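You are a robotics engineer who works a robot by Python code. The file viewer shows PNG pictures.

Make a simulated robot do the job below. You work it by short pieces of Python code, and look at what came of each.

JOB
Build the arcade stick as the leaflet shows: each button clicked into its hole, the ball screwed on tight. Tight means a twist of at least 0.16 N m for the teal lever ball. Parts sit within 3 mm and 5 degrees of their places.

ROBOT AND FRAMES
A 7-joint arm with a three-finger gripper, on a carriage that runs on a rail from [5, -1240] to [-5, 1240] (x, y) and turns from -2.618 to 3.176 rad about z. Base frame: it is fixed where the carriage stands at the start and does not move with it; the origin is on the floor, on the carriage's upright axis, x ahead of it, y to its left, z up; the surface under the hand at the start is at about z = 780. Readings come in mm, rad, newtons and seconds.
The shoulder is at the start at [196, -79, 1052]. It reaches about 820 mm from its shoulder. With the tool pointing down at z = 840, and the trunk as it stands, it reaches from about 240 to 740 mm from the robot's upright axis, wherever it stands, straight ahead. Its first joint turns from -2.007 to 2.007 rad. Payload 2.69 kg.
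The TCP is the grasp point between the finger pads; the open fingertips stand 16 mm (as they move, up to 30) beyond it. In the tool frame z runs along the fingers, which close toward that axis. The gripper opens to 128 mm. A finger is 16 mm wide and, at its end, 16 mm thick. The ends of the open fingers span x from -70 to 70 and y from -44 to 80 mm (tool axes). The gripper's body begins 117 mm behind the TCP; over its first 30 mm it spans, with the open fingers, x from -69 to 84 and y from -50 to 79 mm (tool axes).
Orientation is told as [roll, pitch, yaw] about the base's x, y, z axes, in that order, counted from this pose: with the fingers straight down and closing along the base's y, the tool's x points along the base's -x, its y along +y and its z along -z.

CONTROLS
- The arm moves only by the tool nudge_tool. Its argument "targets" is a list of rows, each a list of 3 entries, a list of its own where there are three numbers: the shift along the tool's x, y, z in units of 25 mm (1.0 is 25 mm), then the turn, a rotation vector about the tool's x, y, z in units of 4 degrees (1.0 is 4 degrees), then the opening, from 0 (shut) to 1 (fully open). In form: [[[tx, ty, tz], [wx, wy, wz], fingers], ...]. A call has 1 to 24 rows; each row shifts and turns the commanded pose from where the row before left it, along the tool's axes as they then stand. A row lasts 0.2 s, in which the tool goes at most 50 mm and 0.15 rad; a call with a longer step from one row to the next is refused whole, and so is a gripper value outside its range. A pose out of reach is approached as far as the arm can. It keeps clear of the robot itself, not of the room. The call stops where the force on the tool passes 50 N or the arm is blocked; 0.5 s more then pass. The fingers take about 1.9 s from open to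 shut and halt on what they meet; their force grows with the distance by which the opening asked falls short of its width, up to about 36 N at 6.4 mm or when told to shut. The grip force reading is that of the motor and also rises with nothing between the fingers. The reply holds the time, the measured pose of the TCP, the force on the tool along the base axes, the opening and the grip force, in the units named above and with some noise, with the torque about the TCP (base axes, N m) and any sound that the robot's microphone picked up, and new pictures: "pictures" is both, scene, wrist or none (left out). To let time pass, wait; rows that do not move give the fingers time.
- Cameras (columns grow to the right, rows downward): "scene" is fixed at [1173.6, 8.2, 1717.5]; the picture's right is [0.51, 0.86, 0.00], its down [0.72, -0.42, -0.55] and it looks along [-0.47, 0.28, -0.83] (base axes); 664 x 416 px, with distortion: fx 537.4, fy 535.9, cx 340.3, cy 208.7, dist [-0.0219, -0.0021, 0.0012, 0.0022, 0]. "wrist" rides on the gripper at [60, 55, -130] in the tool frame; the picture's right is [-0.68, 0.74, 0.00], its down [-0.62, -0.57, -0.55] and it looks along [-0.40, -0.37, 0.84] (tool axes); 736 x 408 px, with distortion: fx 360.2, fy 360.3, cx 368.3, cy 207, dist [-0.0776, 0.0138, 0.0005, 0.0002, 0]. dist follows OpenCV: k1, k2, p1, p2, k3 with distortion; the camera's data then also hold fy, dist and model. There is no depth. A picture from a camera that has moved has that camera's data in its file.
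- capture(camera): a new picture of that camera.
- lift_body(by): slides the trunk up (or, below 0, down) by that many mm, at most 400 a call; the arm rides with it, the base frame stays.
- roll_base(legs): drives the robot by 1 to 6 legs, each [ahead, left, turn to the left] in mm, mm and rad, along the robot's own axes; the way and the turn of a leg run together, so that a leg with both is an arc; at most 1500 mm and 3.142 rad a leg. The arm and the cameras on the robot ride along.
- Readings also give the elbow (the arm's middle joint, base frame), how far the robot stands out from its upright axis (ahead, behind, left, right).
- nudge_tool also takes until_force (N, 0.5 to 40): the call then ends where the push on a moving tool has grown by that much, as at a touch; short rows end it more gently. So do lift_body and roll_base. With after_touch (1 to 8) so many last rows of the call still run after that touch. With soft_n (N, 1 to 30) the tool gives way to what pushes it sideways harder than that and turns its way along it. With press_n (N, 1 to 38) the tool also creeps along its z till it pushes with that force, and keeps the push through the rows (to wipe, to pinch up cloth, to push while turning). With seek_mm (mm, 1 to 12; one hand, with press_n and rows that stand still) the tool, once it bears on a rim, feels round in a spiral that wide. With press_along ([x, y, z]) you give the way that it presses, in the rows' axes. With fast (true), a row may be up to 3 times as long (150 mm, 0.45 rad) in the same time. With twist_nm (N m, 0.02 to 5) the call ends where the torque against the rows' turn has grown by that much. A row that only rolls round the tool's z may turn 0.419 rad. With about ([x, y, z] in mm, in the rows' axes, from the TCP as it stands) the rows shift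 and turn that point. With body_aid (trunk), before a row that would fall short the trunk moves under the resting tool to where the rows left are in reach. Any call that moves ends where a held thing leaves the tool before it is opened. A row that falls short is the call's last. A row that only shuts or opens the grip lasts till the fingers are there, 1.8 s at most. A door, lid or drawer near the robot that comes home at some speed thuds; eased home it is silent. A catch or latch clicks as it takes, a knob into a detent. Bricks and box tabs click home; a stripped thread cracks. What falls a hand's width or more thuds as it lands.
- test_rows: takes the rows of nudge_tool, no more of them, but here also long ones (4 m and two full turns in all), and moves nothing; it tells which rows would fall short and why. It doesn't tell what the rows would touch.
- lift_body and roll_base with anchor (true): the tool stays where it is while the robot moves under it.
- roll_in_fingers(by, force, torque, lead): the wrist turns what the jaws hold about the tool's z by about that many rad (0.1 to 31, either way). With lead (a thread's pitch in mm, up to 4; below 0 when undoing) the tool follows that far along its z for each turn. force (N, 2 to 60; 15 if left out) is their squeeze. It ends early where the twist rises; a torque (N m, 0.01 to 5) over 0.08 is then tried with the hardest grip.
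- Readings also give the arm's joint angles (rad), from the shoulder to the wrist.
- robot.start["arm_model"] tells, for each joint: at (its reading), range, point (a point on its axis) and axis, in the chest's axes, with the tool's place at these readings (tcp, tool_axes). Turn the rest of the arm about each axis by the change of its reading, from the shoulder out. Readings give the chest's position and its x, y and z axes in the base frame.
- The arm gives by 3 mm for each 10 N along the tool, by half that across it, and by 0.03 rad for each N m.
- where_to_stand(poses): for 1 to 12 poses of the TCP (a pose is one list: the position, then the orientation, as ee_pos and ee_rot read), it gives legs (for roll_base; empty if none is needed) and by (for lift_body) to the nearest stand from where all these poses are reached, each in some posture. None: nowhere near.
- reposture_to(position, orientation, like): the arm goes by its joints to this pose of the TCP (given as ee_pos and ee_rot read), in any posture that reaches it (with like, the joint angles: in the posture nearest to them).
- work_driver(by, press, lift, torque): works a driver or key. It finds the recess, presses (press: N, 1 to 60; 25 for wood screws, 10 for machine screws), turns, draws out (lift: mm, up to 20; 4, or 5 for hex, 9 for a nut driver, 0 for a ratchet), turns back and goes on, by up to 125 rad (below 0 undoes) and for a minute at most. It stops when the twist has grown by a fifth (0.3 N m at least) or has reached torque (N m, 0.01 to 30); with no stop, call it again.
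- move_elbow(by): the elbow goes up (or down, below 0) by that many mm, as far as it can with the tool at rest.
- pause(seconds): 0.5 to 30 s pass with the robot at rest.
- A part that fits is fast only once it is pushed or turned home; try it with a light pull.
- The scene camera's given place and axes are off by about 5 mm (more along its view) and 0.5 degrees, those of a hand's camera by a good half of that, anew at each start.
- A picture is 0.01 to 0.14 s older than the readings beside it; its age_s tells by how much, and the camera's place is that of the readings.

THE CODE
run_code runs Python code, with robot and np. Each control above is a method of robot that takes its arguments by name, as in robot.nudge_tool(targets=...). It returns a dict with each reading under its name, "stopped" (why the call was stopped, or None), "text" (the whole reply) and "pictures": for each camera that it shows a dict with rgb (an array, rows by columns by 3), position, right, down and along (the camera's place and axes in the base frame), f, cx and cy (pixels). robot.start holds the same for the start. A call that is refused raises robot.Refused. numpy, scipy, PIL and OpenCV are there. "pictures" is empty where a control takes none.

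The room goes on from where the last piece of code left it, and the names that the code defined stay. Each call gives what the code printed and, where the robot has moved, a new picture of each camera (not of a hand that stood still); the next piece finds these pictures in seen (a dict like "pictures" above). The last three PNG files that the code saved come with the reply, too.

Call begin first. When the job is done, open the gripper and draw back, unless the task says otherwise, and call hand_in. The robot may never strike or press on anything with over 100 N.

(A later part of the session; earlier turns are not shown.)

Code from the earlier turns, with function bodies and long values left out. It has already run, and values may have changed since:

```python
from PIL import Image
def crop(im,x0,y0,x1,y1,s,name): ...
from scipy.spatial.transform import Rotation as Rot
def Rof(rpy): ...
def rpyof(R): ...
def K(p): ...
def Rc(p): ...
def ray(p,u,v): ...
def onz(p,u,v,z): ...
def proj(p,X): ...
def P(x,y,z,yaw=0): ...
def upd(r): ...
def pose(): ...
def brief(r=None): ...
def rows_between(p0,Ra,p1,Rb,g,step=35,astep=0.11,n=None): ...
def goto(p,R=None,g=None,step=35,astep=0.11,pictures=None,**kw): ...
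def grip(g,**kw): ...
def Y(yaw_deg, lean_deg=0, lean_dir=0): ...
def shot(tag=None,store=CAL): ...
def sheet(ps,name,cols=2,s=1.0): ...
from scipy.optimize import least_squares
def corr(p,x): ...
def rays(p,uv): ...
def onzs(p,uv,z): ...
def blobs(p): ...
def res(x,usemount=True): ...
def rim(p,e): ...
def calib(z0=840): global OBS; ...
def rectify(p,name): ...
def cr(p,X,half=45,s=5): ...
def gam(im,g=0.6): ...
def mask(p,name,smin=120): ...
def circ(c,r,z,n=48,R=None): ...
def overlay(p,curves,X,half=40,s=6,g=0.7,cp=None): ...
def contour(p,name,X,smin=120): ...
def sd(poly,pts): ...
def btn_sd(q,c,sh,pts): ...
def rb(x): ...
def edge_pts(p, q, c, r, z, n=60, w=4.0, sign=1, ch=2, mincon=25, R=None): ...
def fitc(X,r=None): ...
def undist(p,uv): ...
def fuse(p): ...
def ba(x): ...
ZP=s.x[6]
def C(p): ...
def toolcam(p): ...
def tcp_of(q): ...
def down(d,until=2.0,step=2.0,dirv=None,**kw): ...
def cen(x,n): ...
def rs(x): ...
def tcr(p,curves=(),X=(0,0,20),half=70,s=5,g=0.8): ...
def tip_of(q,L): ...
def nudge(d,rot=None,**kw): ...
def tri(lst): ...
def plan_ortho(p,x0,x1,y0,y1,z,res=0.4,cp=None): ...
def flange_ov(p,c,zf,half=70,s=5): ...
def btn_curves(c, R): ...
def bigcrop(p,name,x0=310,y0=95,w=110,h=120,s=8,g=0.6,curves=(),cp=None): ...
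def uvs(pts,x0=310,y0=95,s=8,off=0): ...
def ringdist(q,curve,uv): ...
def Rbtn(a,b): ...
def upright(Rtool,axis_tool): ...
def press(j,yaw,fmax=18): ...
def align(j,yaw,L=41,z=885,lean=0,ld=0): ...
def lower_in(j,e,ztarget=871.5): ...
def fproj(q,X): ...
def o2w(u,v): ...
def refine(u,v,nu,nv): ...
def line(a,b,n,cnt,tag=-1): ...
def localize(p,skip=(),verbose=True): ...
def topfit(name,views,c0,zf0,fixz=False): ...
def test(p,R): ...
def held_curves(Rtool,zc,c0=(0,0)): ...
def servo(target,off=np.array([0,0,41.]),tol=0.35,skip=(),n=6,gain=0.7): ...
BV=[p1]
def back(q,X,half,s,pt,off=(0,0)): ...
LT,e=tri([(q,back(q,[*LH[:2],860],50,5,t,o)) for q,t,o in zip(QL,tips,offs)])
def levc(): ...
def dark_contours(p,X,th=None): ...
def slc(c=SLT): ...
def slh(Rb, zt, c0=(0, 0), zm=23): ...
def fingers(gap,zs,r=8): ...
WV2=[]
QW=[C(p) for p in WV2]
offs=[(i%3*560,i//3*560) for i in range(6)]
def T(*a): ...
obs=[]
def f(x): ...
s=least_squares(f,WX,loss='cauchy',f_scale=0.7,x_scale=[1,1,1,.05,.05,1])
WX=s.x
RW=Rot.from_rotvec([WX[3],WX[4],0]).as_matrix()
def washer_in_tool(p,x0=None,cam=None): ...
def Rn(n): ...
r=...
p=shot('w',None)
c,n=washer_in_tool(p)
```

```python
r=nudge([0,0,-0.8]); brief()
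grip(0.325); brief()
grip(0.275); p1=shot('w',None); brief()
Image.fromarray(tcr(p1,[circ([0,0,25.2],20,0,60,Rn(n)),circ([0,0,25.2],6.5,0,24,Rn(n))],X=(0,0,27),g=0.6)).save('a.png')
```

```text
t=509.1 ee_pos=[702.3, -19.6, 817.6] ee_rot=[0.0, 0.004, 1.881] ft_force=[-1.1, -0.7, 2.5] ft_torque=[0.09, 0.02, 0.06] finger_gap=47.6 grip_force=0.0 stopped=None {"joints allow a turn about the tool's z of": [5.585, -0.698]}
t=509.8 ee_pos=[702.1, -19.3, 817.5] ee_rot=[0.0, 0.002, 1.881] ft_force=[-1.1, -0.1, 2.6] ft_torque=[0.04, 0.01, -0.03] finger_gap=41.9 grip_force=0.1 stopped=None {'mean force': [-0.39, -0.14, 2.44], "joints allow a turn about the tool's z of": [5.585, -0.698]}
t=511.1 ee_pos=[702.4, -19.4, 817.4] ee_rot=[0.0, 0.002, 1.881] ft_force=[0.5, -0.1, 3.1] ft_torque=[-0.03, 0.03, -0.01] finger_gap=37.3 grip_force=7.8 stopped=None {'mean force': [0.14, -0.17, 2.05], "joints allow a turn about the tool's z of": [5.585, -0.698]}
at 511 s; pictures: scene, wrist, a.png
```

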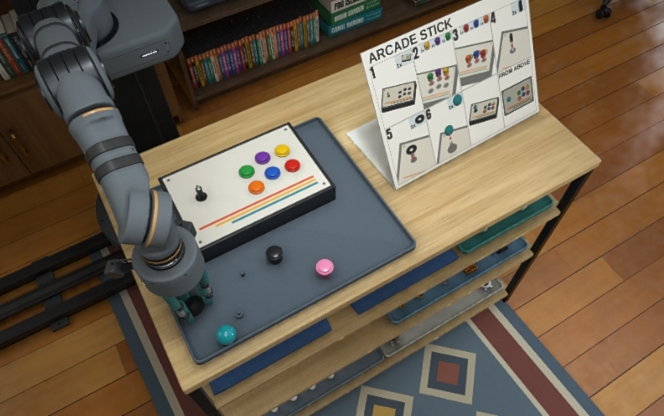

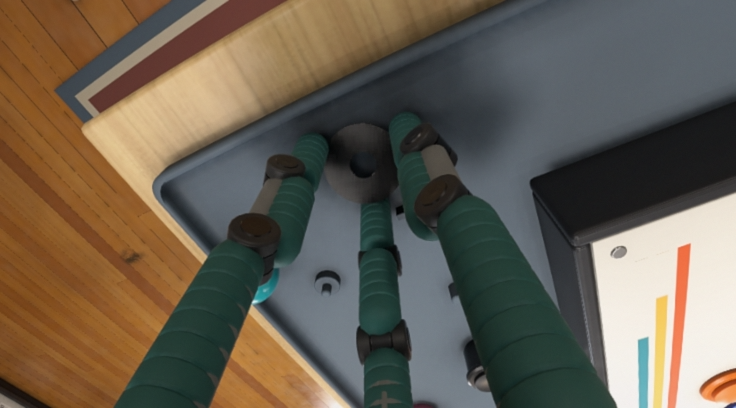

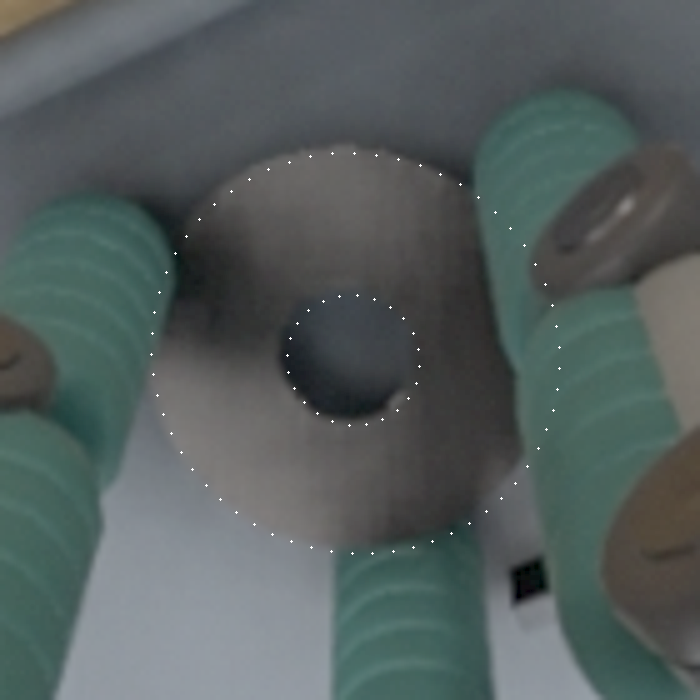

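```python
r=down(5,5,1,dirv=[0,0,1]); p2=shot('w',None); brief()
Image.fromarray(tcr(p2,[circ([0,0,25.2],20,0,60,Rn(n)),circ([0,0,25.2],6.5,0,24,Rn(n))],X=(0,0,27),g=0.6)).save('a.png')
```

```text
t=512.6 ee_pos=[703.6, -19.1, 822.0] ee_rot=[0.0, 0.002, 1.881] ft_force=[0.3, -0.4, -0.3] ft_torque=[-0.02, 0.01, 0.0] finger_gap=37.3 grip_force=8.1 stopped=None {'mean force': [-0.14, 0.39, 0.05], "joints allow a turn about the tool's z of": [5.585, -0.698]}
at 513 s; pictures: scene, wrist, a.png
```

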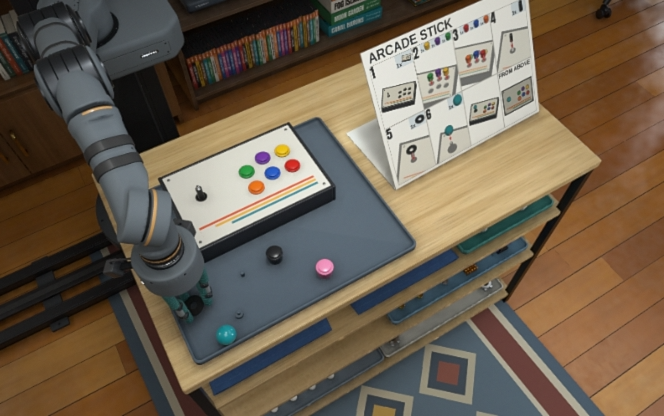

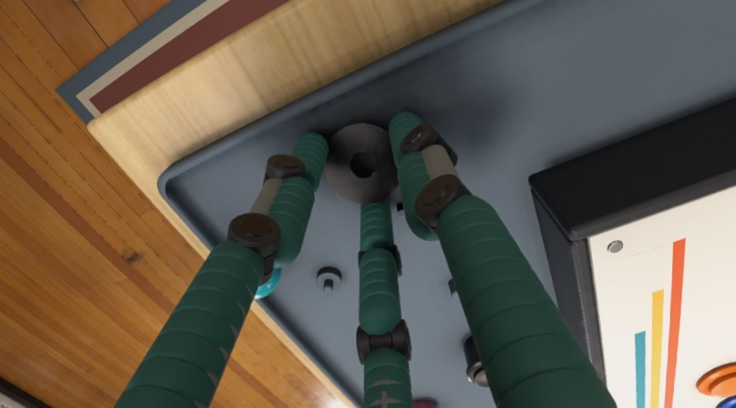

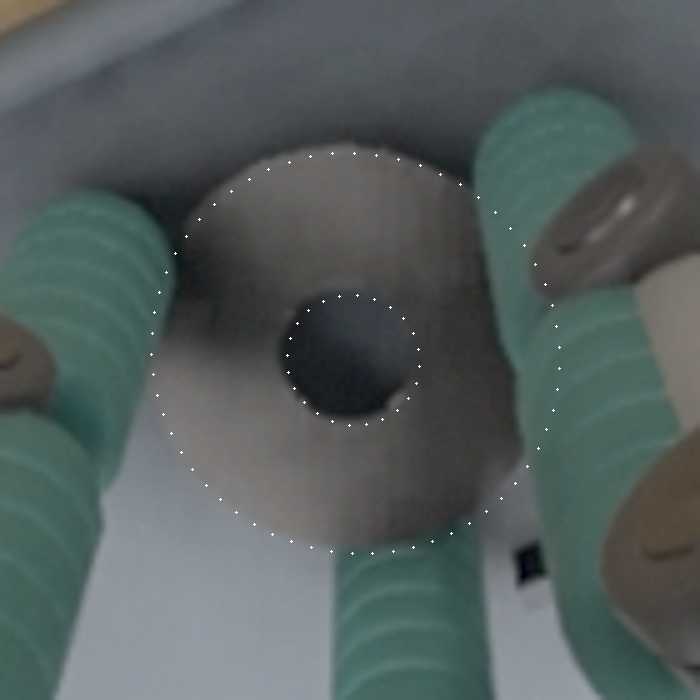

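```python
cw=np.array([0.8,0,25.6]); nw=n/np.linalg.norm(n)
r=down(16,5,2,dirv=[0,0,1]); 
Rt=upright(Y(108),nw)
goto(np.array([697,-5,815])-Rt@cw,Rt,step=6,astep=0.05,until_force=3)
goto(np.array([690,5.8,806])-Rt@cw,Rt,step=4,astep=0.05,until_force=3); p1=shot('w',None); brief()
r=down(12,2.0,0.5); p2=shot('w',None); brief(); t,Rr=tcp_of(C(p2)); print(t+Rr@cw)
sheet([tcr(p,[circ(cw,20,0,60,Rn(n)),circ(cw,6.5,0,24,Rn(n))],X=(0,0,27),g=0.6) for p in (p1,p2)],'a.png')
```

```text
t=518.1 ee_pos=[690.6, 14.8, 830.4] ee_rot=[0.066, 0.23, 1.894] ft_force=[0.0, 0.7, 0.0] ft_torque=[0.03, 0.0, -0.05] finger_gap=37.3 grip_force=8.0 stopped=None {'mean force': [-0.19, 0.12, -0.04], "joints allow a turn about the tool's z of": [4.887, -1.047]}
t=521.8 ee_pos=[690.0, 13.4, 823.2] ee_rot=[0.066, 0.23, 1.896] ft_force=[0.7, -0.4, 0.6] ft_torque=[0.01, 0.01, 0.0] finger_gap=37.3 grip_force=8.1 stopped=None {'mean force': [0.47, -0.22, 0.4], "joints allow a turn about the tool's z of": [4.887, -1.047]}
[689.61357811   6.91168805 799.59139772]
at 522 s; pictures: scene, wrist, a.png
```

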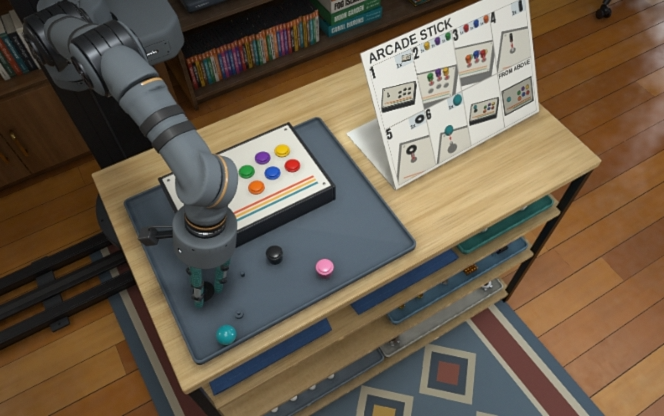

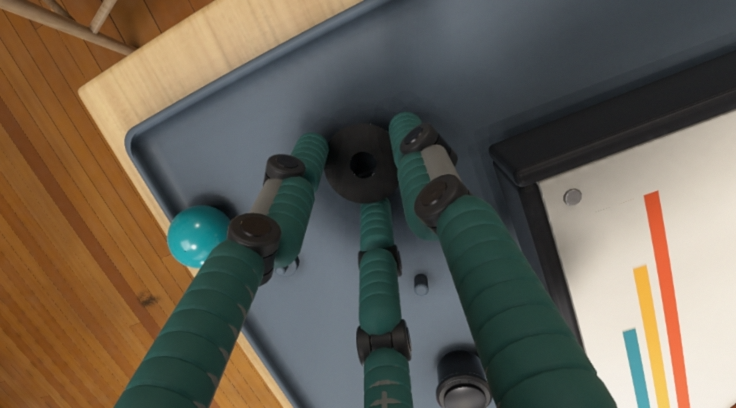

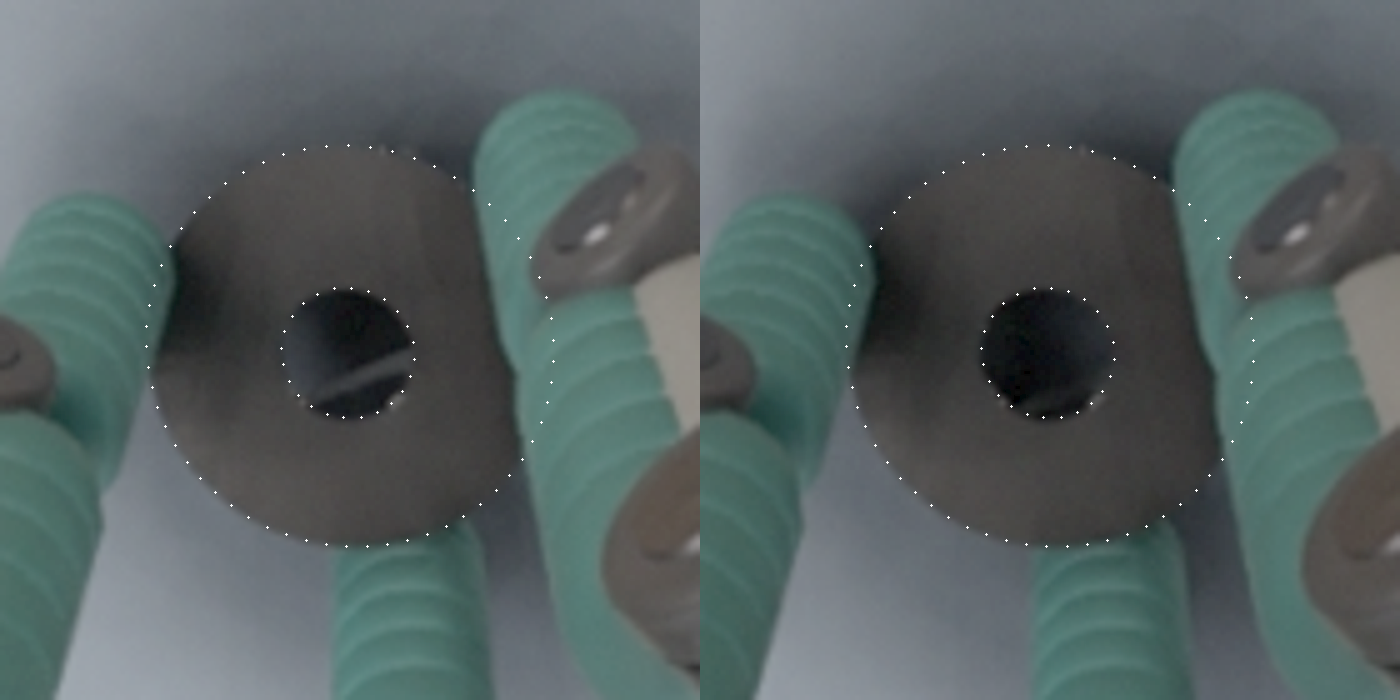

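```python
grip(0.36); brief(); goto(pose()[0]+[0,3,25],Rt,step=8); goto([690,6.5,842],Y(120),g=0.39); p=shot('w',None); q=C(p)
uv=edge_pts(p,q,[690,6.5],20,795,n=90,w=7,ch=[-1,0,1],mincon=6); f_,r_=fitc(onzs(q,uv,795.2)[:,:2]); print(f_,len(uv),np.median(abs(r_)))
Image.fromarray(overlay(p,[circ(f_[:2],20,795.2,60),circ(f_[:2],6.5,795.2,24)],[690,6,795],70,5,.6)).save('a.png')
```

```text
t=522.4 ee_pos=[690.0, 13.2, 823.7] ee_rot=[0.066, 0.23, 1.894] ft_force=[-0.5, -0.8, 1.0] ft_torque=[0.03, -0.03, 0.02] finger_gap=45.6 grip_force=0.0 stopped=None {'mean force': [-0.09, -0.01, 0.86], "joints allow a turn about the tool's z of": [4.887, -1.047]}
[690.52966751   7.84496947  20.11467318] 90 0.2822369441936967
at 525 s; pictures: scene, wrist, a.png
```

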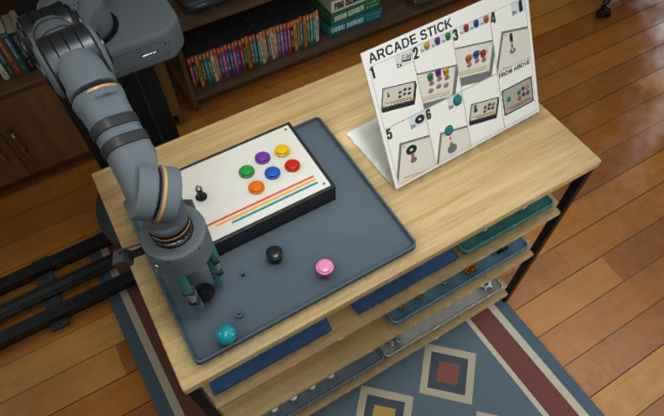

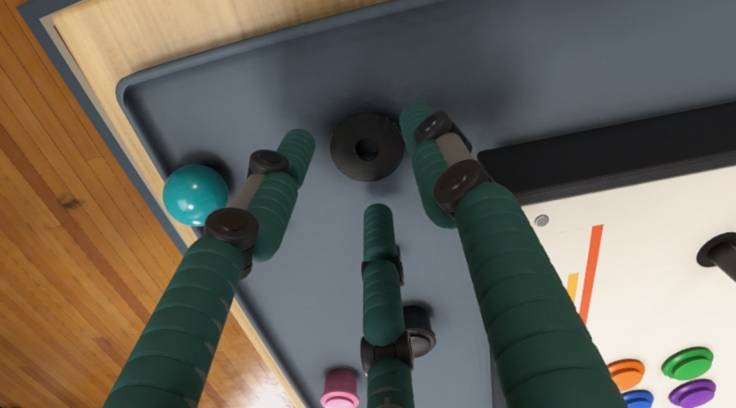

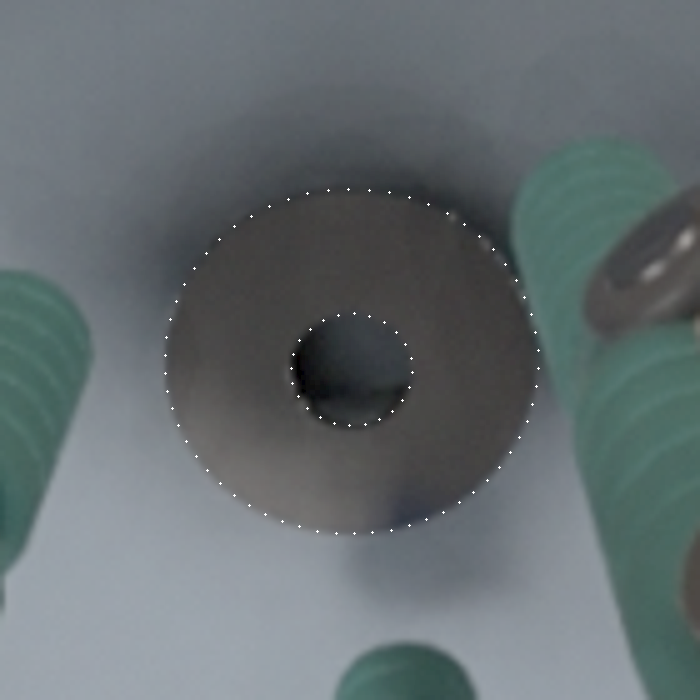

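```python
r=goto([*f_[:2],820.5],Y(120),step=3,until_force=2.5); brief()
grip(0.275); brief(); p1=shot('w',None)
r=down(12,5,2,dirv=[0,0,1]); goto([690,8,925],Y(120),step=15); p2=shot('w',None); brief()
tc=toolcam(p2); uv=edge_pts(p2,tc,[0,0],6.5,25,n=40,w=4,ch=[1,1,1],sign=-1,mincon=10)
sheet([tcr(p,[circ([0,0],20,25,60),circ([0,0],6.5,25,24)],X=(0,0,27),g=0.6) for p in (p1,p2)],'a.png')
```

```text
t=527.0 ee_pos=[690.5, 7.9, 820.0] ee_rot=[-0.002, 0.002, 2.092] ft_force=[0.2, -0.6, -0.1] ft_torque=[0.02, -0.02, -0.01] finger_gap=49.7 grip_force=0.1 stopped=None {"joints allow a turn about the tool's z of": [5.585, -0.524]}
t=527.6 ee_pos=[690.4, 8.0, 819.9] ee_rot=[-0.002, 0.002, 2.092] ft_force=[0.9, 0.4, -0.6] ft_torque=[-0.03, 0.04, -0.02] finger_gap=37.8 grip_force=8.9 stopped=None {'mean force': [0.04, 0.3, -0.32], "joints allow a turn about the tool's z of": [5.585, -0.524]}
t=531.9 ee_pos=[689.6, 5.0, 924.6] ee_rot=[0.001, -0.006, 2.091] ft_force=[-0.2, 0.6, 0.1] ft_torque=[0.0, -0.01, 0.0] finger_gap=37.8 grip_force=10.4 stopped=None {'mean force': [-0.05, -0.48, -0.47], "joints allow a turn about the tool's z of": [6.109, -0.349]}
at 532 s; pictures: scene, wrist, a.png
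```

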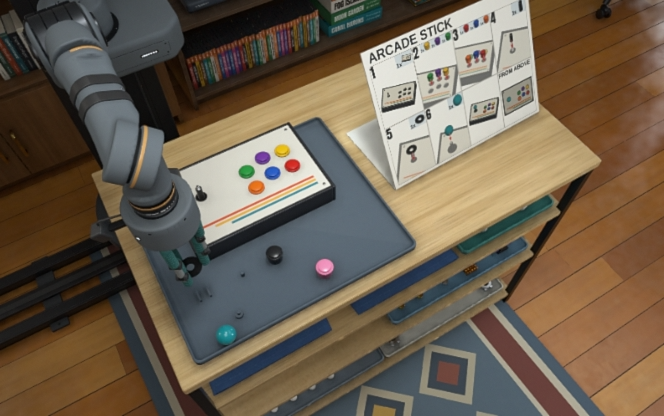

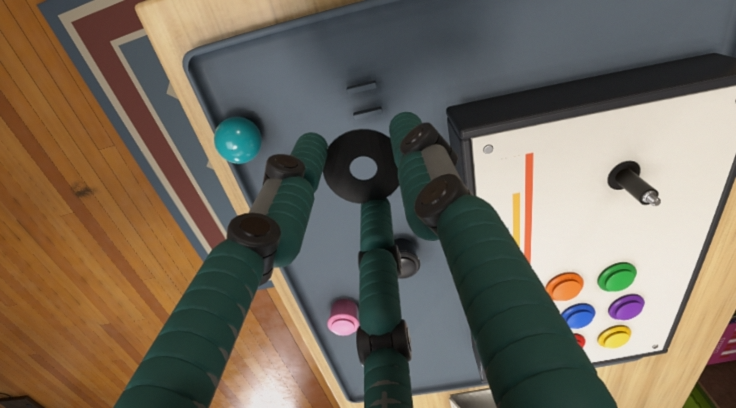

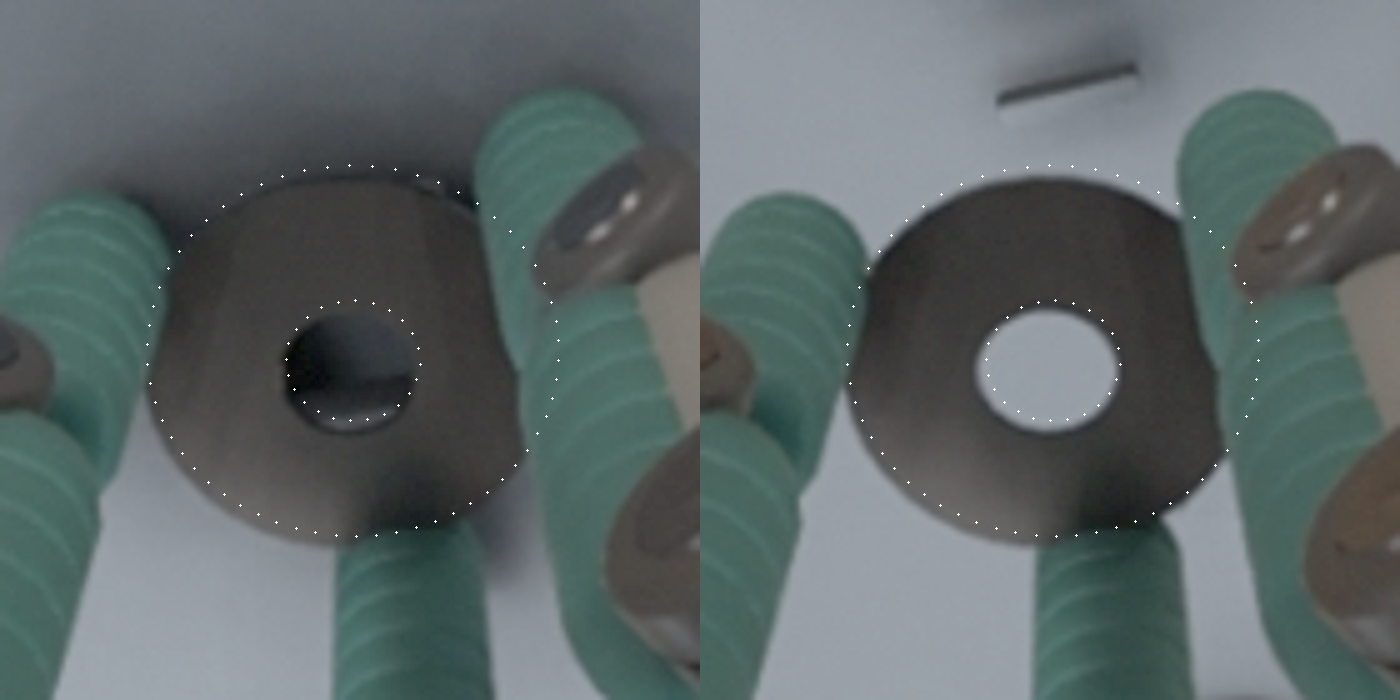

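```python
def washer_off(p,z=25.0):
    tc=toolcam(p); c=np.array([-0.7,-0.7])
    for w in (4,2.5):
        uv=edge_pts(p,tc,c,6.7,z,n=40,w=w,ch=[1,1,1],sign=-1,mincon=40); f,r_=fitc(onzs(tc,uv,z)[:,:2]); c=f[:2]
    return f,len(uv),np.median(abs(r_))
print(washer_off(p2))
tc=toolcam(p2); uv=edge_pts(p2,tc,washer_off(p2)[0][:2],20,25,n=90,w=3,ch=[1,1,1],mincon=120); print(fitc(onzs(tc,uv,25)[:,:2])[0],len(uv))
offW=np.r_[washer_off(p2)[0][:2],25.0]
Rw=Y(60)
goto([600,50,930],Y(90)); goto(np.array([*LT[:2],900])-Rw@offW,Rw); 
r=goto(np.array([*LT[:2],879])-Rw@offW,Rw,step=4,until_force=2.5)
p,q,b=servo(LT,offW,tol=0.5,n=5)
bigcrop(p,'a.png',x0=305,y0=105,w=115,h=115,curves=[circ(b,6.7,0,24),circ(LT[:2],2.2,LT[2],16)],cp=q)
```

```text
(array([-0.41111573, -1.14249711,  6.55115799]), 40, np.float64(0.09360698983326898))
[-0.54506554 -1.21881141 20.21451554] 48
  at [516.15  82.47 879.68] err [-1.68 -0.65] [-0.0045 -0.0002 -1.    ]
  at [517.61  82.83 879.71] err [-0.22 -0.29] [-0.0043  0.0002 -1.    ]
at 537 s; pictures: scene, wrist, a.png
```

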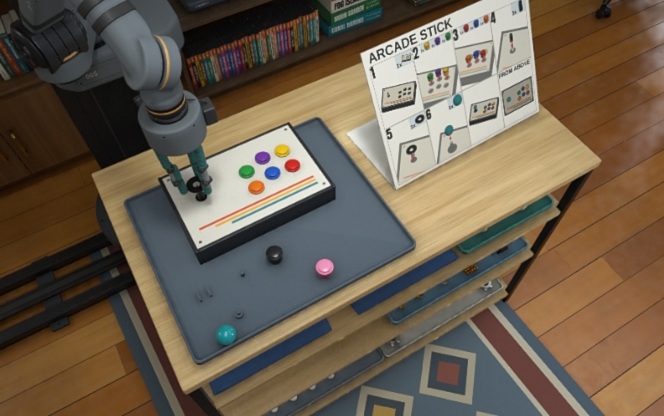

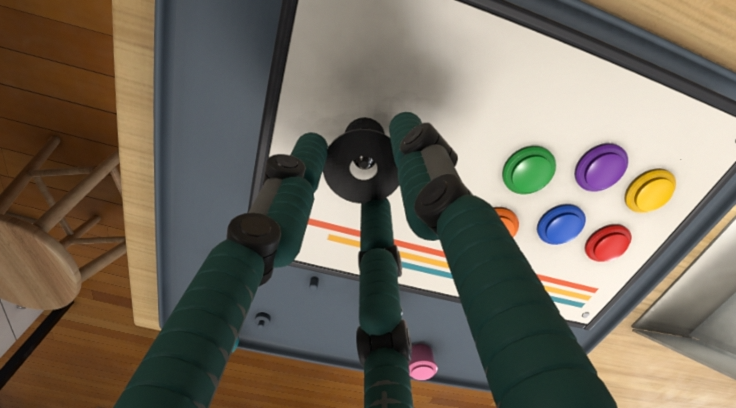

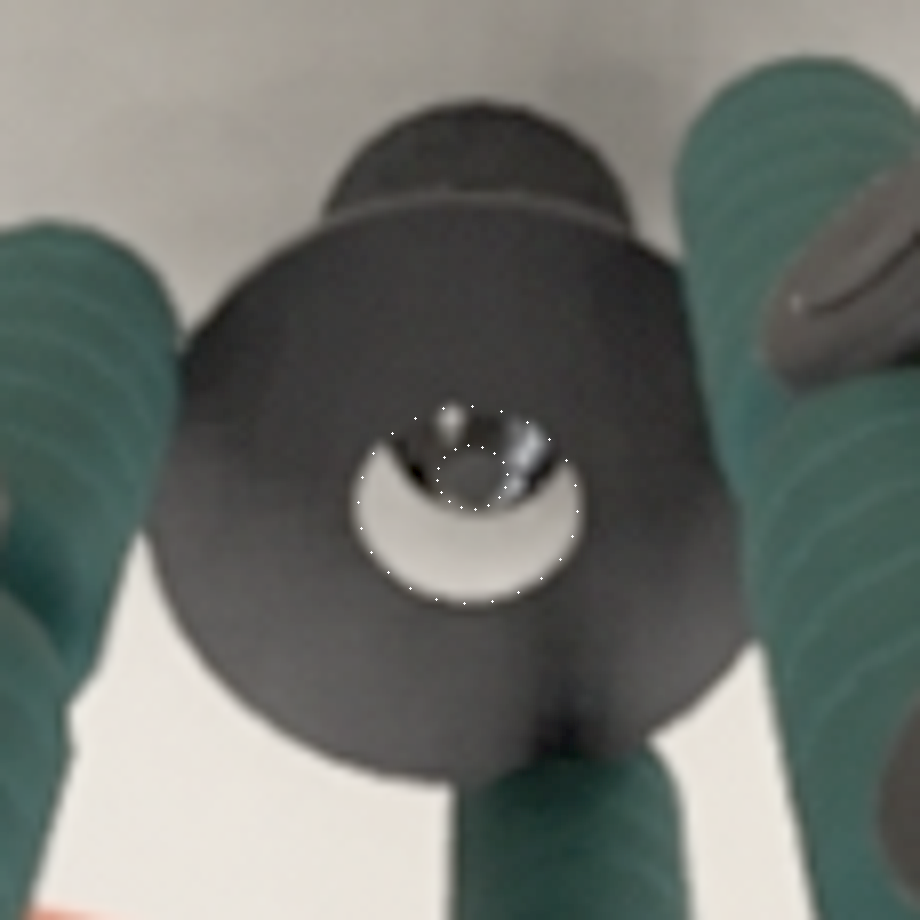

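```python
r=down(9.5,2.0,1.0); brief()
p,q,b=servo(LT,offW,tol=0.5,n=4)
r=down(10,2.0,1.0); brief(); p1=shot('w',None); q,_=localize(p1); t,Rr=tcp_of(q); print(t+Rr@offW-[*LT[:2],ZP])
sheet([tcr(pp,[circ(offW,20,0,60),circ(offW,6.7,0,24)],X=(0,0,25),g=0.6) for pp in (p,p1)],'a.png')
```

```text
t=539.6 ee_pos=[515.7, 83.2, 894.6] ee_rot=[0.005, 0.002, 1.05] ft_force=[0.5, -0.5, -0.2] ft_torque=[-0.04, 0.02, -0.01] finger_gap=37.8 grip_force=9.7 stopped=None {"joints allow a turn about the tool's z of": [4.189, -2.094]}
  at [517.08  83.35 869.69] err [-0.75  0.23] [-0.0047 -0.0001 -1.    ]
  at [517.21  83.37 869.7 ] err [-0.62  0.25] [-0.0045 -0.0001 -1.    ]
  at [518.13  82.84 869.7 ] err [ 0.3  -0.28] [-0.0049 -0.0001 -1.    ]
t=543.6 ee_pos=[519.0, 83.8, 885.6] ee_rot=[0.005, 0.002, 1.05] ft_force=[-0.1, -0.5, -0.1] ft_torque=[0.0, 0.02, 0.02] finger_gap=37.8 grip_force=10.0 stopped=None {"joints allow a turn about the tool's z of": [4.014, -2.094]}
edges 235 mad px 0.1 corr [-0.3254  0.198  -0.5305 -0.0008  0.0008 -0.0001]
[ 0.76566997  0.50804023 21.11389416]
at 544 s; pictures: scene, wrist, a.png
```

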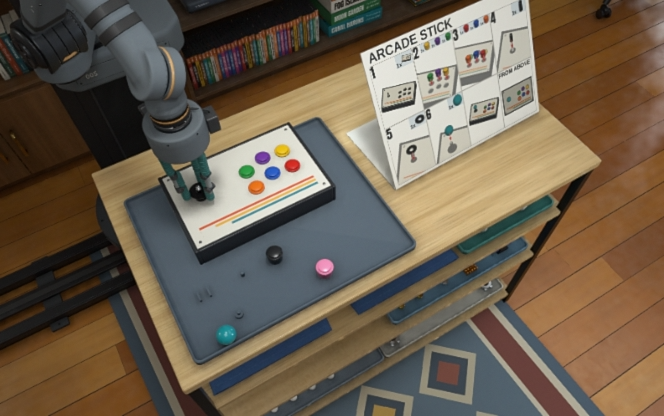

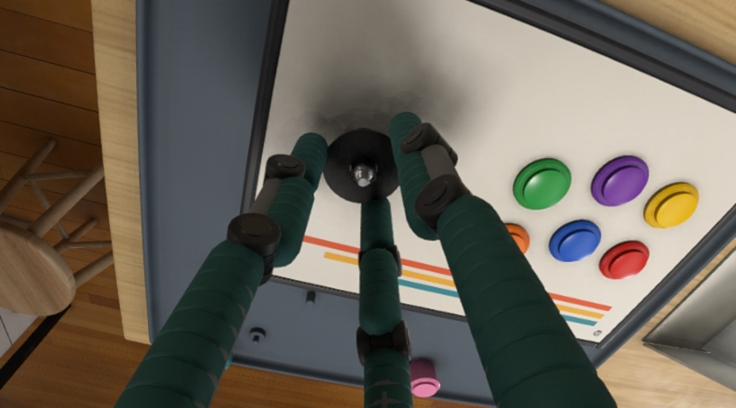

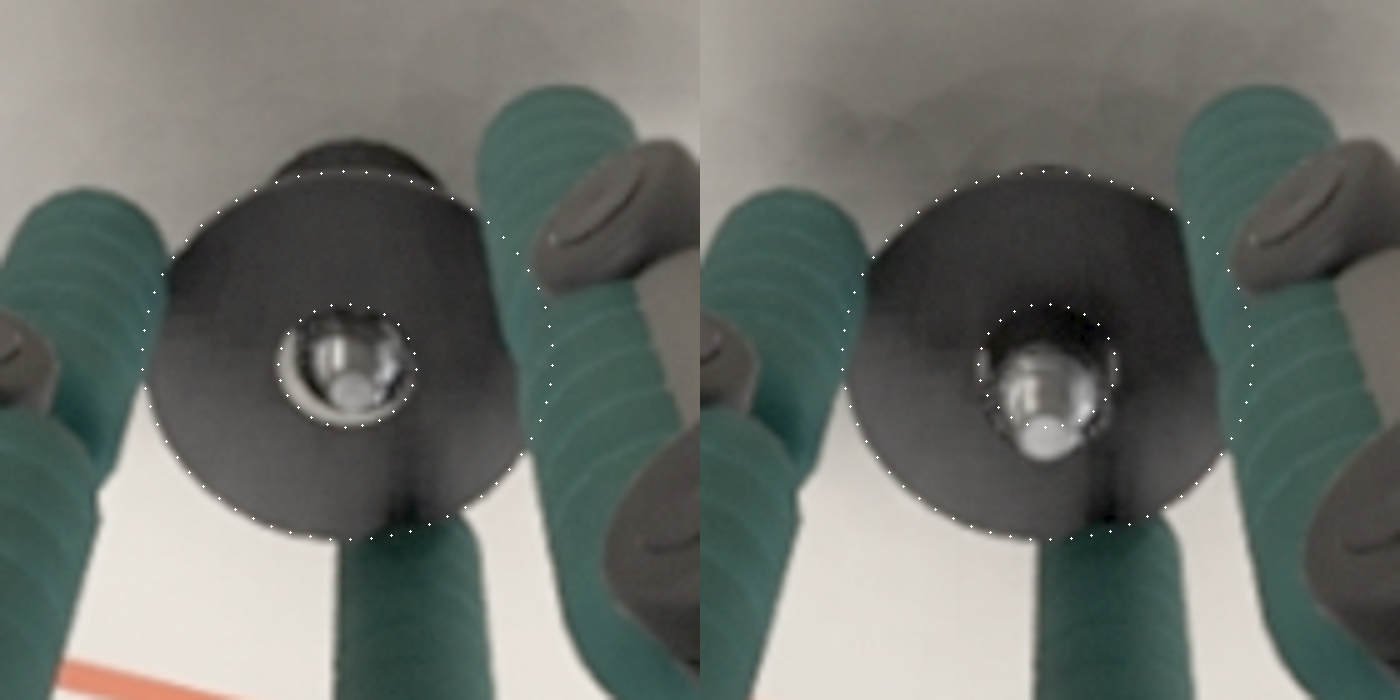

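```python
r=down(14,3.0,1.0,dirv=[-0.03,-0.02,-1]); brief()
grip(0.38); brief(); r=down(45,4,4,dirv=[0,0,1]); LEVFREE=False
goto([520,100,925],Y(42),g=0.6); p=shot('w',None); q,_=localize(p)
goto([520,115,920],Y(-40),g=0.6); p2=shot('w',None); q2,_=localize(p2)
for pp,qq in ((p,q),(p2,q2)):
    uv=edge_pts(pp,qq,LT[:2],20,ZP+1,n=90,w=4,mincon=50); print(fitc(onzs(qq,uv,ZP+1)[:,:2])[0])
sheet([overlay(pp,[circ(LT[:2],20,ZP+1,60),circ(LT[:2],5.9,ZP+28,24)],[*LT[:2],850],60,6,0.6,cp=qq) for pp,qq in ((p,q),(p2,q2))],'a.png')
```

```text
t=547.0 ee_pos=[514.5, 82.5, 870.3] ee_rot=[0.005, 0.002, 1.05] ft_force=[0.7, -0.2, -0.2] ft_torque=[-0.04, 0.0, 0.01] finger_gap=37.8 grip_force=9.8 stopped=None {"joints allow a turn about the tool's z of": [4.014, -2.094]}
t=547.7 ee_pos=[514.4, 82.5, 870.3] ee_rot=[0.005, 0.002, 1.05] ft_force=[0.1, 0.3, -0.3] ft_torque=[0.03, 0.01, -0.04] finger_gap=49.2 grip_force=0.2 stopped=None {'mean force': [0.22, 0.09, -0.08], "joints allow a turn about the tool's z of": [4.014, -2.094]}
edges 278 mad px 0.1 corr [ 0.2069 -0.1233  0.0354 -0.0007 -0.      0.0001]
edges 152 mad px 0.1 corr [ 0.0622  0.4299  0.2622  0.0003  0.0008 -0.0005]
[517.73281184  83.38711934  19.93138129]
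[517.64193163  83.49522636  19.95424833]
at 555 s; pictures: scene, wrist, a.png
```

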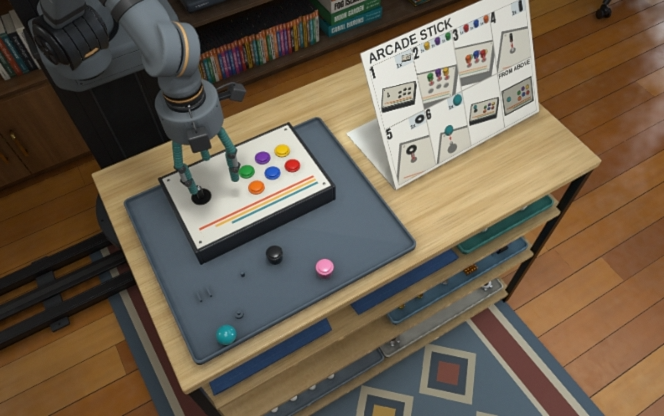

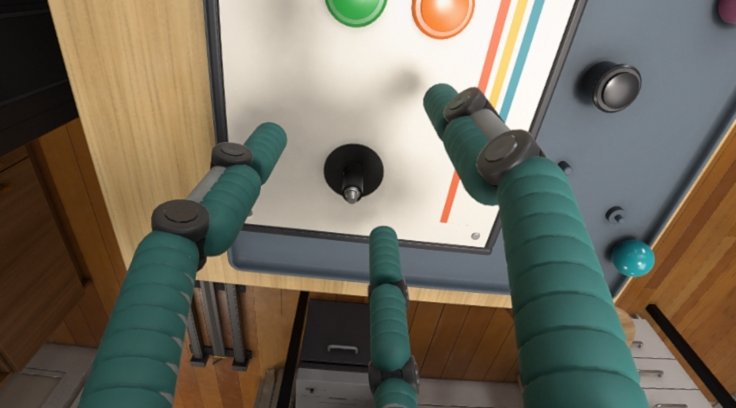

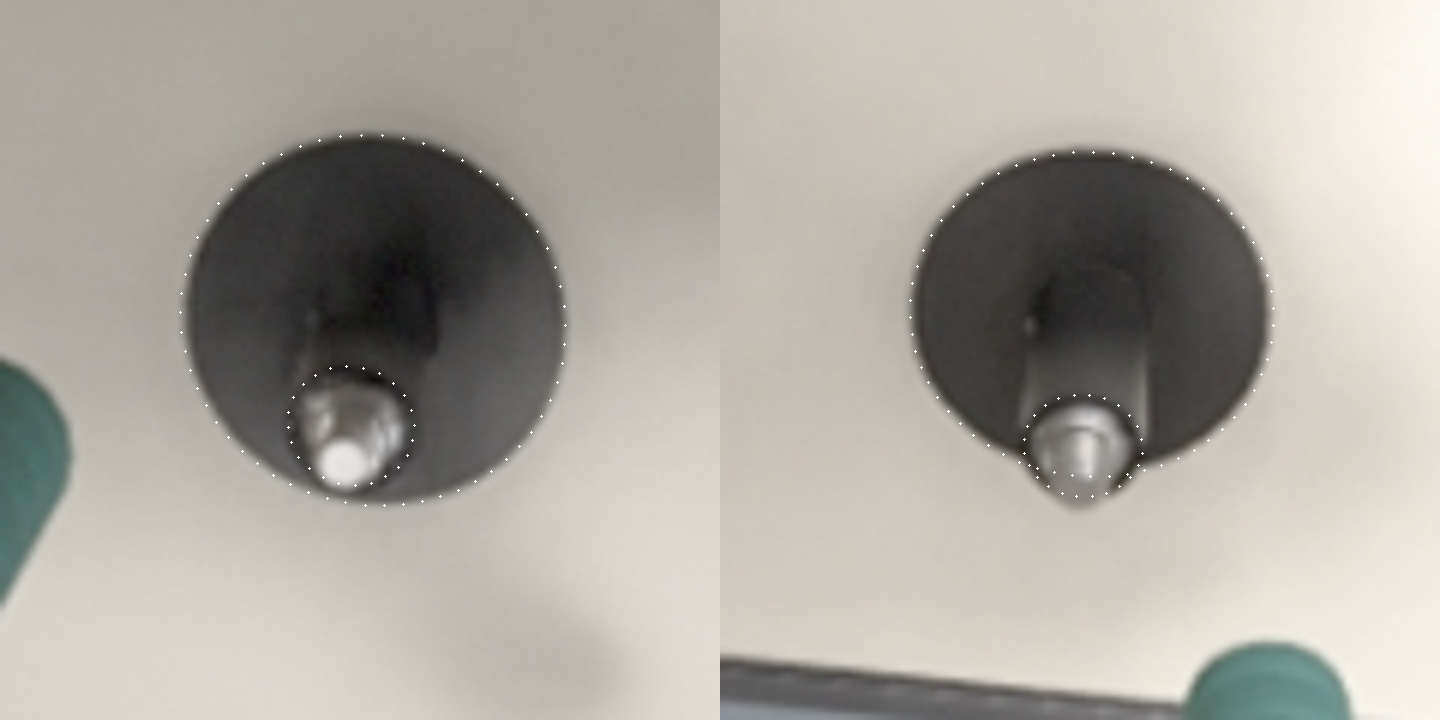

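```python
goto([650,60,935],Y(20),g=0.7)
BV2=[]
for pos,yaw,lean in [([735,10,870],42,3),([760,15,860],95,8),([760,0,860],135,8),([765,15,860],-10,9),([765,20,860],-50,9),([775,10,870],-110,11)]:
    r=goto(pos,Y(yaw,lean,0),g=0.7); shot('ball',BV2)
    if r['stopped']: break
brief()
def ball_edges(p,q,c,R=17.5,w=4,n=72):
    d=np.array(c)-q['position']; D=np.linalg.norm(d); Rr=Rn(-d/D); rr=R*np.sqrt(1-(R/D)**2); cc=np.array(c)-d/D*R*R/D
    return edge_pts(p,q,cc[:2],rr,cc[2],n=n,w=w,ch=[1,-0.5,-0.5],mincon=15,R=Rr)
def fit_ball(views,c,R=None):
    qs=[q for _,q in views]; x=np.r_[c,17.5]
    for w in (5,3):
        obs=[ball_edges(p,q,x[:3],x[3],w) for p,q in views]
        def f(x):
            o=[]
            for q,uv in zip(qs,obs):
                if len(uv)<5: continue
                d=rays(q,uv); d/=np.linalg.norm(d,axis=1)[:,None]; o.append(np.linalg.norm(np.cross(d,x[:3]-q['position']),axis=1)-x[3])
            return np.concatenate(o+[[0 if R is None else (x[3]-R)*100]])
        s=least_squares(f,x,loss='cauchy',f_scale=0.4); x=s.x
    return x,np.median(abs(s.fun))
print(fit_ball([(p,C(p)) for p in BV2+BV+WV2[1:3]],[790.4,9.4,803]))
sheet([overlay(p,[],[790.4,9.4,803],55,5,0.7) for p in BV2],'a.png',cols=3)
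```

```text
t=574.4 ee_pos=[774.9, 11.6, 871.6] ee_rot=[0.182, 0.067, -1.913] ft_force=[0.3, 0.1, -0.1] ft_torque=[0.0, 0.01, 0.02] finger_gap=90.1 grip_force=0.0 stopped=None {'mean force': [-0.46, -0.19, 0.17], "joints allow a turn about the tool's z of": [1.571, -4.538]}
(array([789.91706915,   9.99441704, 803.34175651,  17.172773  ]), np.float64(0.35186586647574813))
at 574 s; pictures: scene, wrist, a.png
```

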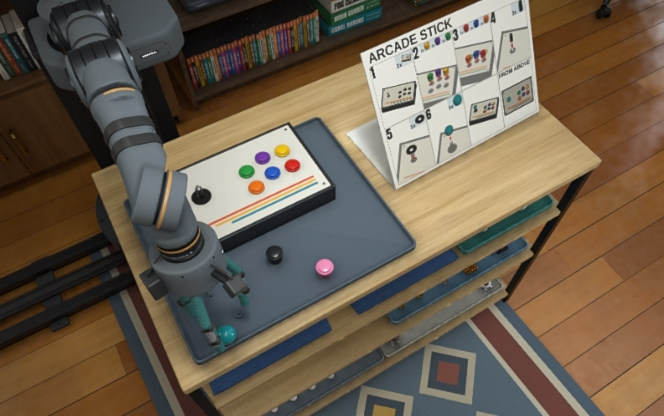

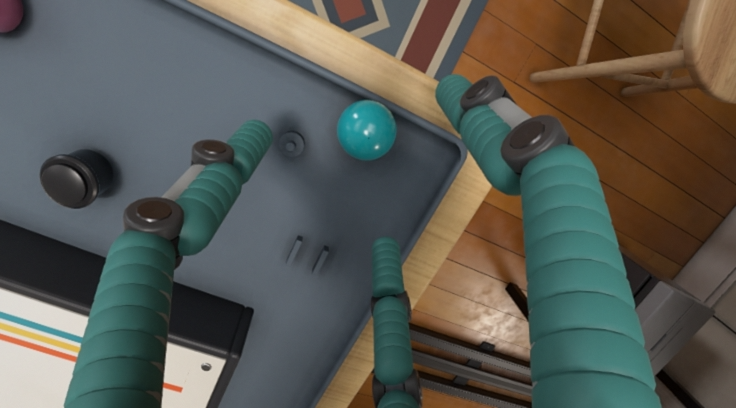

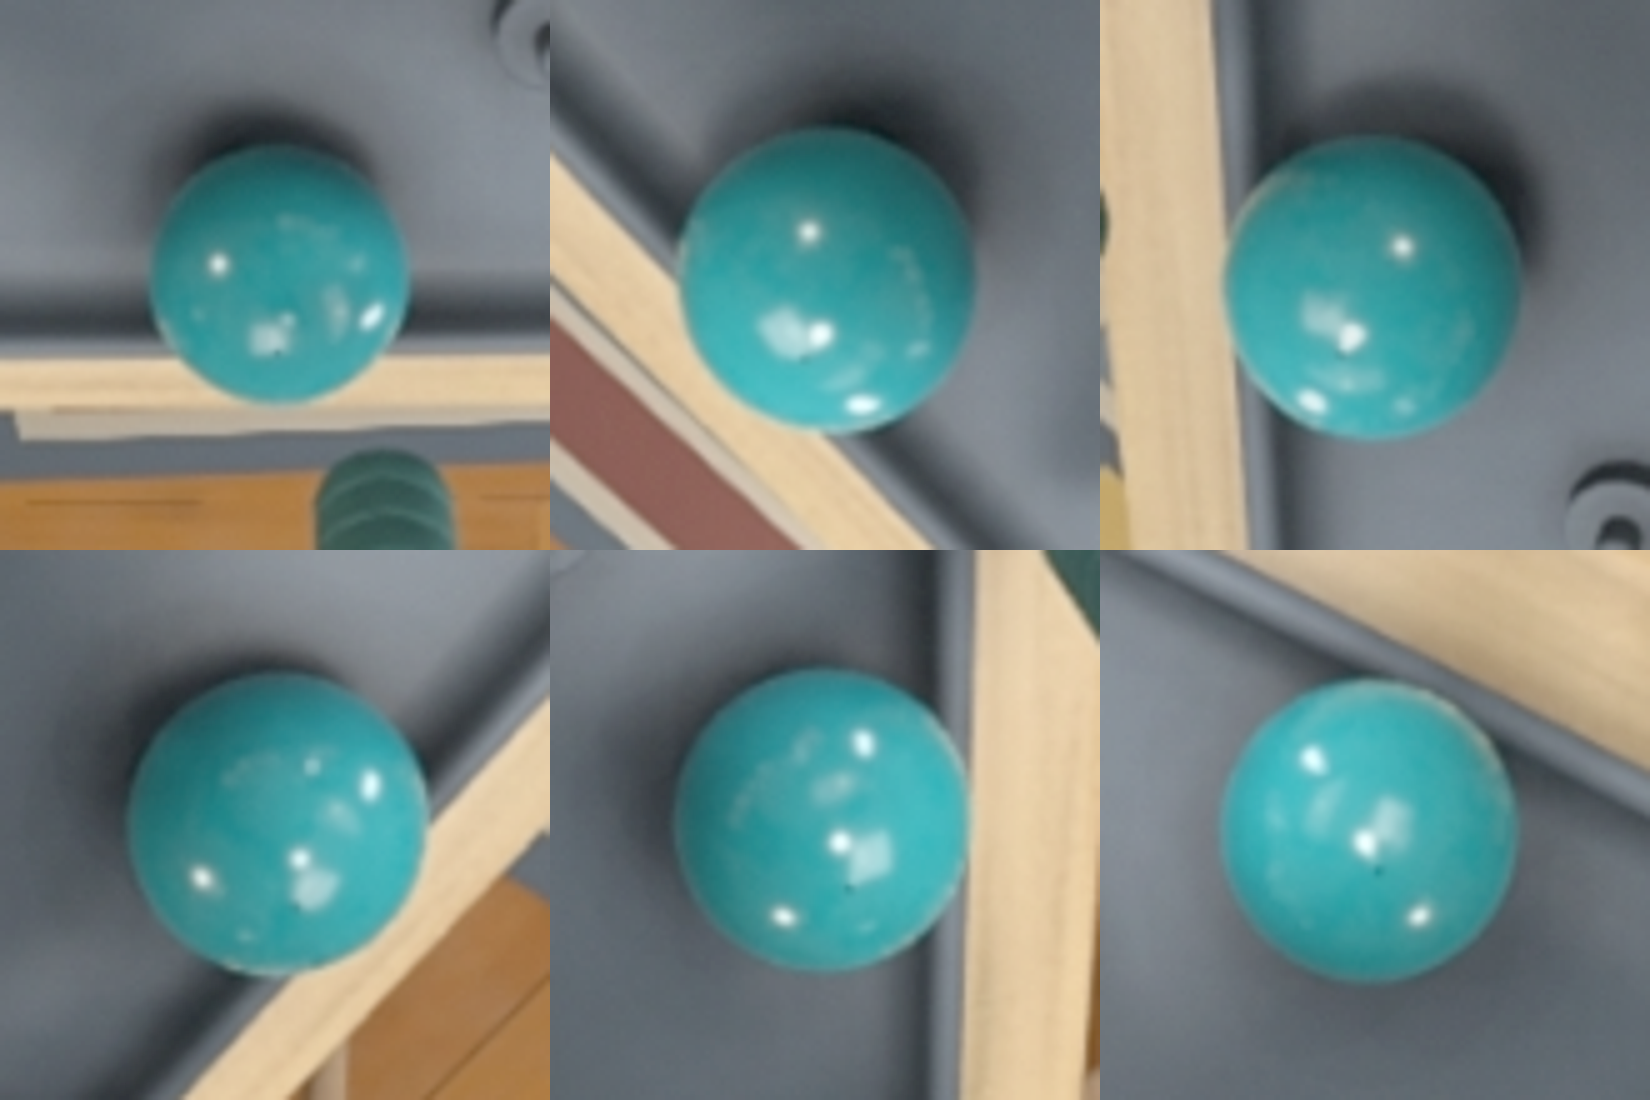

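```python
RB=17.3
def pole(p,q,c,uv):
    x,_=fit_ball([(p,q)],c,R=RB); o,d=ray(q,*uv); w=x[:3]-o; tt=w@d-np.sqrt(max(RB**2-np.linalg.norm(np.cross(d,w))**2,0)); n=(o+d*tt-x[:3])/RB
    return x[:3],n
cBall=np.array([789.9,10.0,803.3])
dots=[(277,352),(806,358),(1342,353),(297,907),(849,888),(1378,869)]; offs=[(i%3*550,i//3*550) for i in range(6)]
for p,dt,o in zip(BV2,dots,offs):
    q=C(p); c,n=pole(p,q,cBall,back(q,[790.4,9.4,803],55,5,dt,o)); print(c.round(1),np.degrees(n[:2]).round(1))
Image.fromarray(gam(plan_ortho(BV2[-1],725,825,-50,60,796,0.2),.8)).save('a.png')
```

```text
[791.6   8.9 800.8] [-0.7 -0. ]
[790.9   9.7 802. ] [-2.8  0.7]
[791.3  10.7 802.4] [-2.7 -0.1]
[790.5   9.3 802. ] [-1.5 -0.9]
[790.    9.6 801.7] [-2.5 -0.4]
[789.5  10.  801.9] [-2.4  0.5]
at 574 s; pictures: a.png
```

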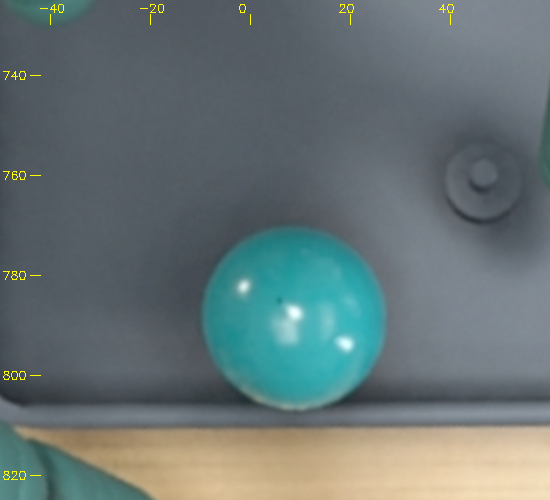

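```python
RL=Y(12,11,0); cBall=np.array([790.1,9.8,803.0])
goto([765,10,880],Y(-40,10,0),g=0.36); goto(cBall-RL[:,2]*60,RL)
r=goto(cBall-RL[:,2]*23,RL,step=4,until_force=2.5); p=shot('ball',None); brief()
def ball_tool(p,c0=(0,0,23),zfix=None):
    tc=toolcam(p); x,m=fit_ball([(p,tc)],np.array(c0,float),R=17.17)
    if zfix is not None:
        d=x[:3]-tc['position']; return tc['position']+d*(zfix-tc['position'][2])/d[2],x[:3]
    return x[:3]
t,Rr=tcp_of(C(p)); print(Rr.T@(cBall-t)); print(ball_tool(p,zfix=(Rr.T@(cBall-t))[2]))
Image.fromarray(tcr(p,[],X=(0,0,23),half=60,s=7)).save('a.png')
```

```text
t=582.2 ee_pos=[786.5, 9.3, 827.4] ee_rot=[-0.038, -0.191, 0.21] ft_force=[0.5, 1.3, -0.2] ft_torque=[0.0, -0.04, 0.01] finger_gap=45.7 grip_force=0.0 stopped=None {'mean force': [-0.06, 0.07, 0.22], "joints allow a turn about the tool's z of": [3.665, -2.443]}
[ 0.8782788   0.45962379 24.24752075]
(array([ 0.81075206,  0.39704762, 24.24752075]), array([ 0.93935166,  0.52103796, 23.88970824]))
at 582 s; pictures: scene, wrist, a.png
```

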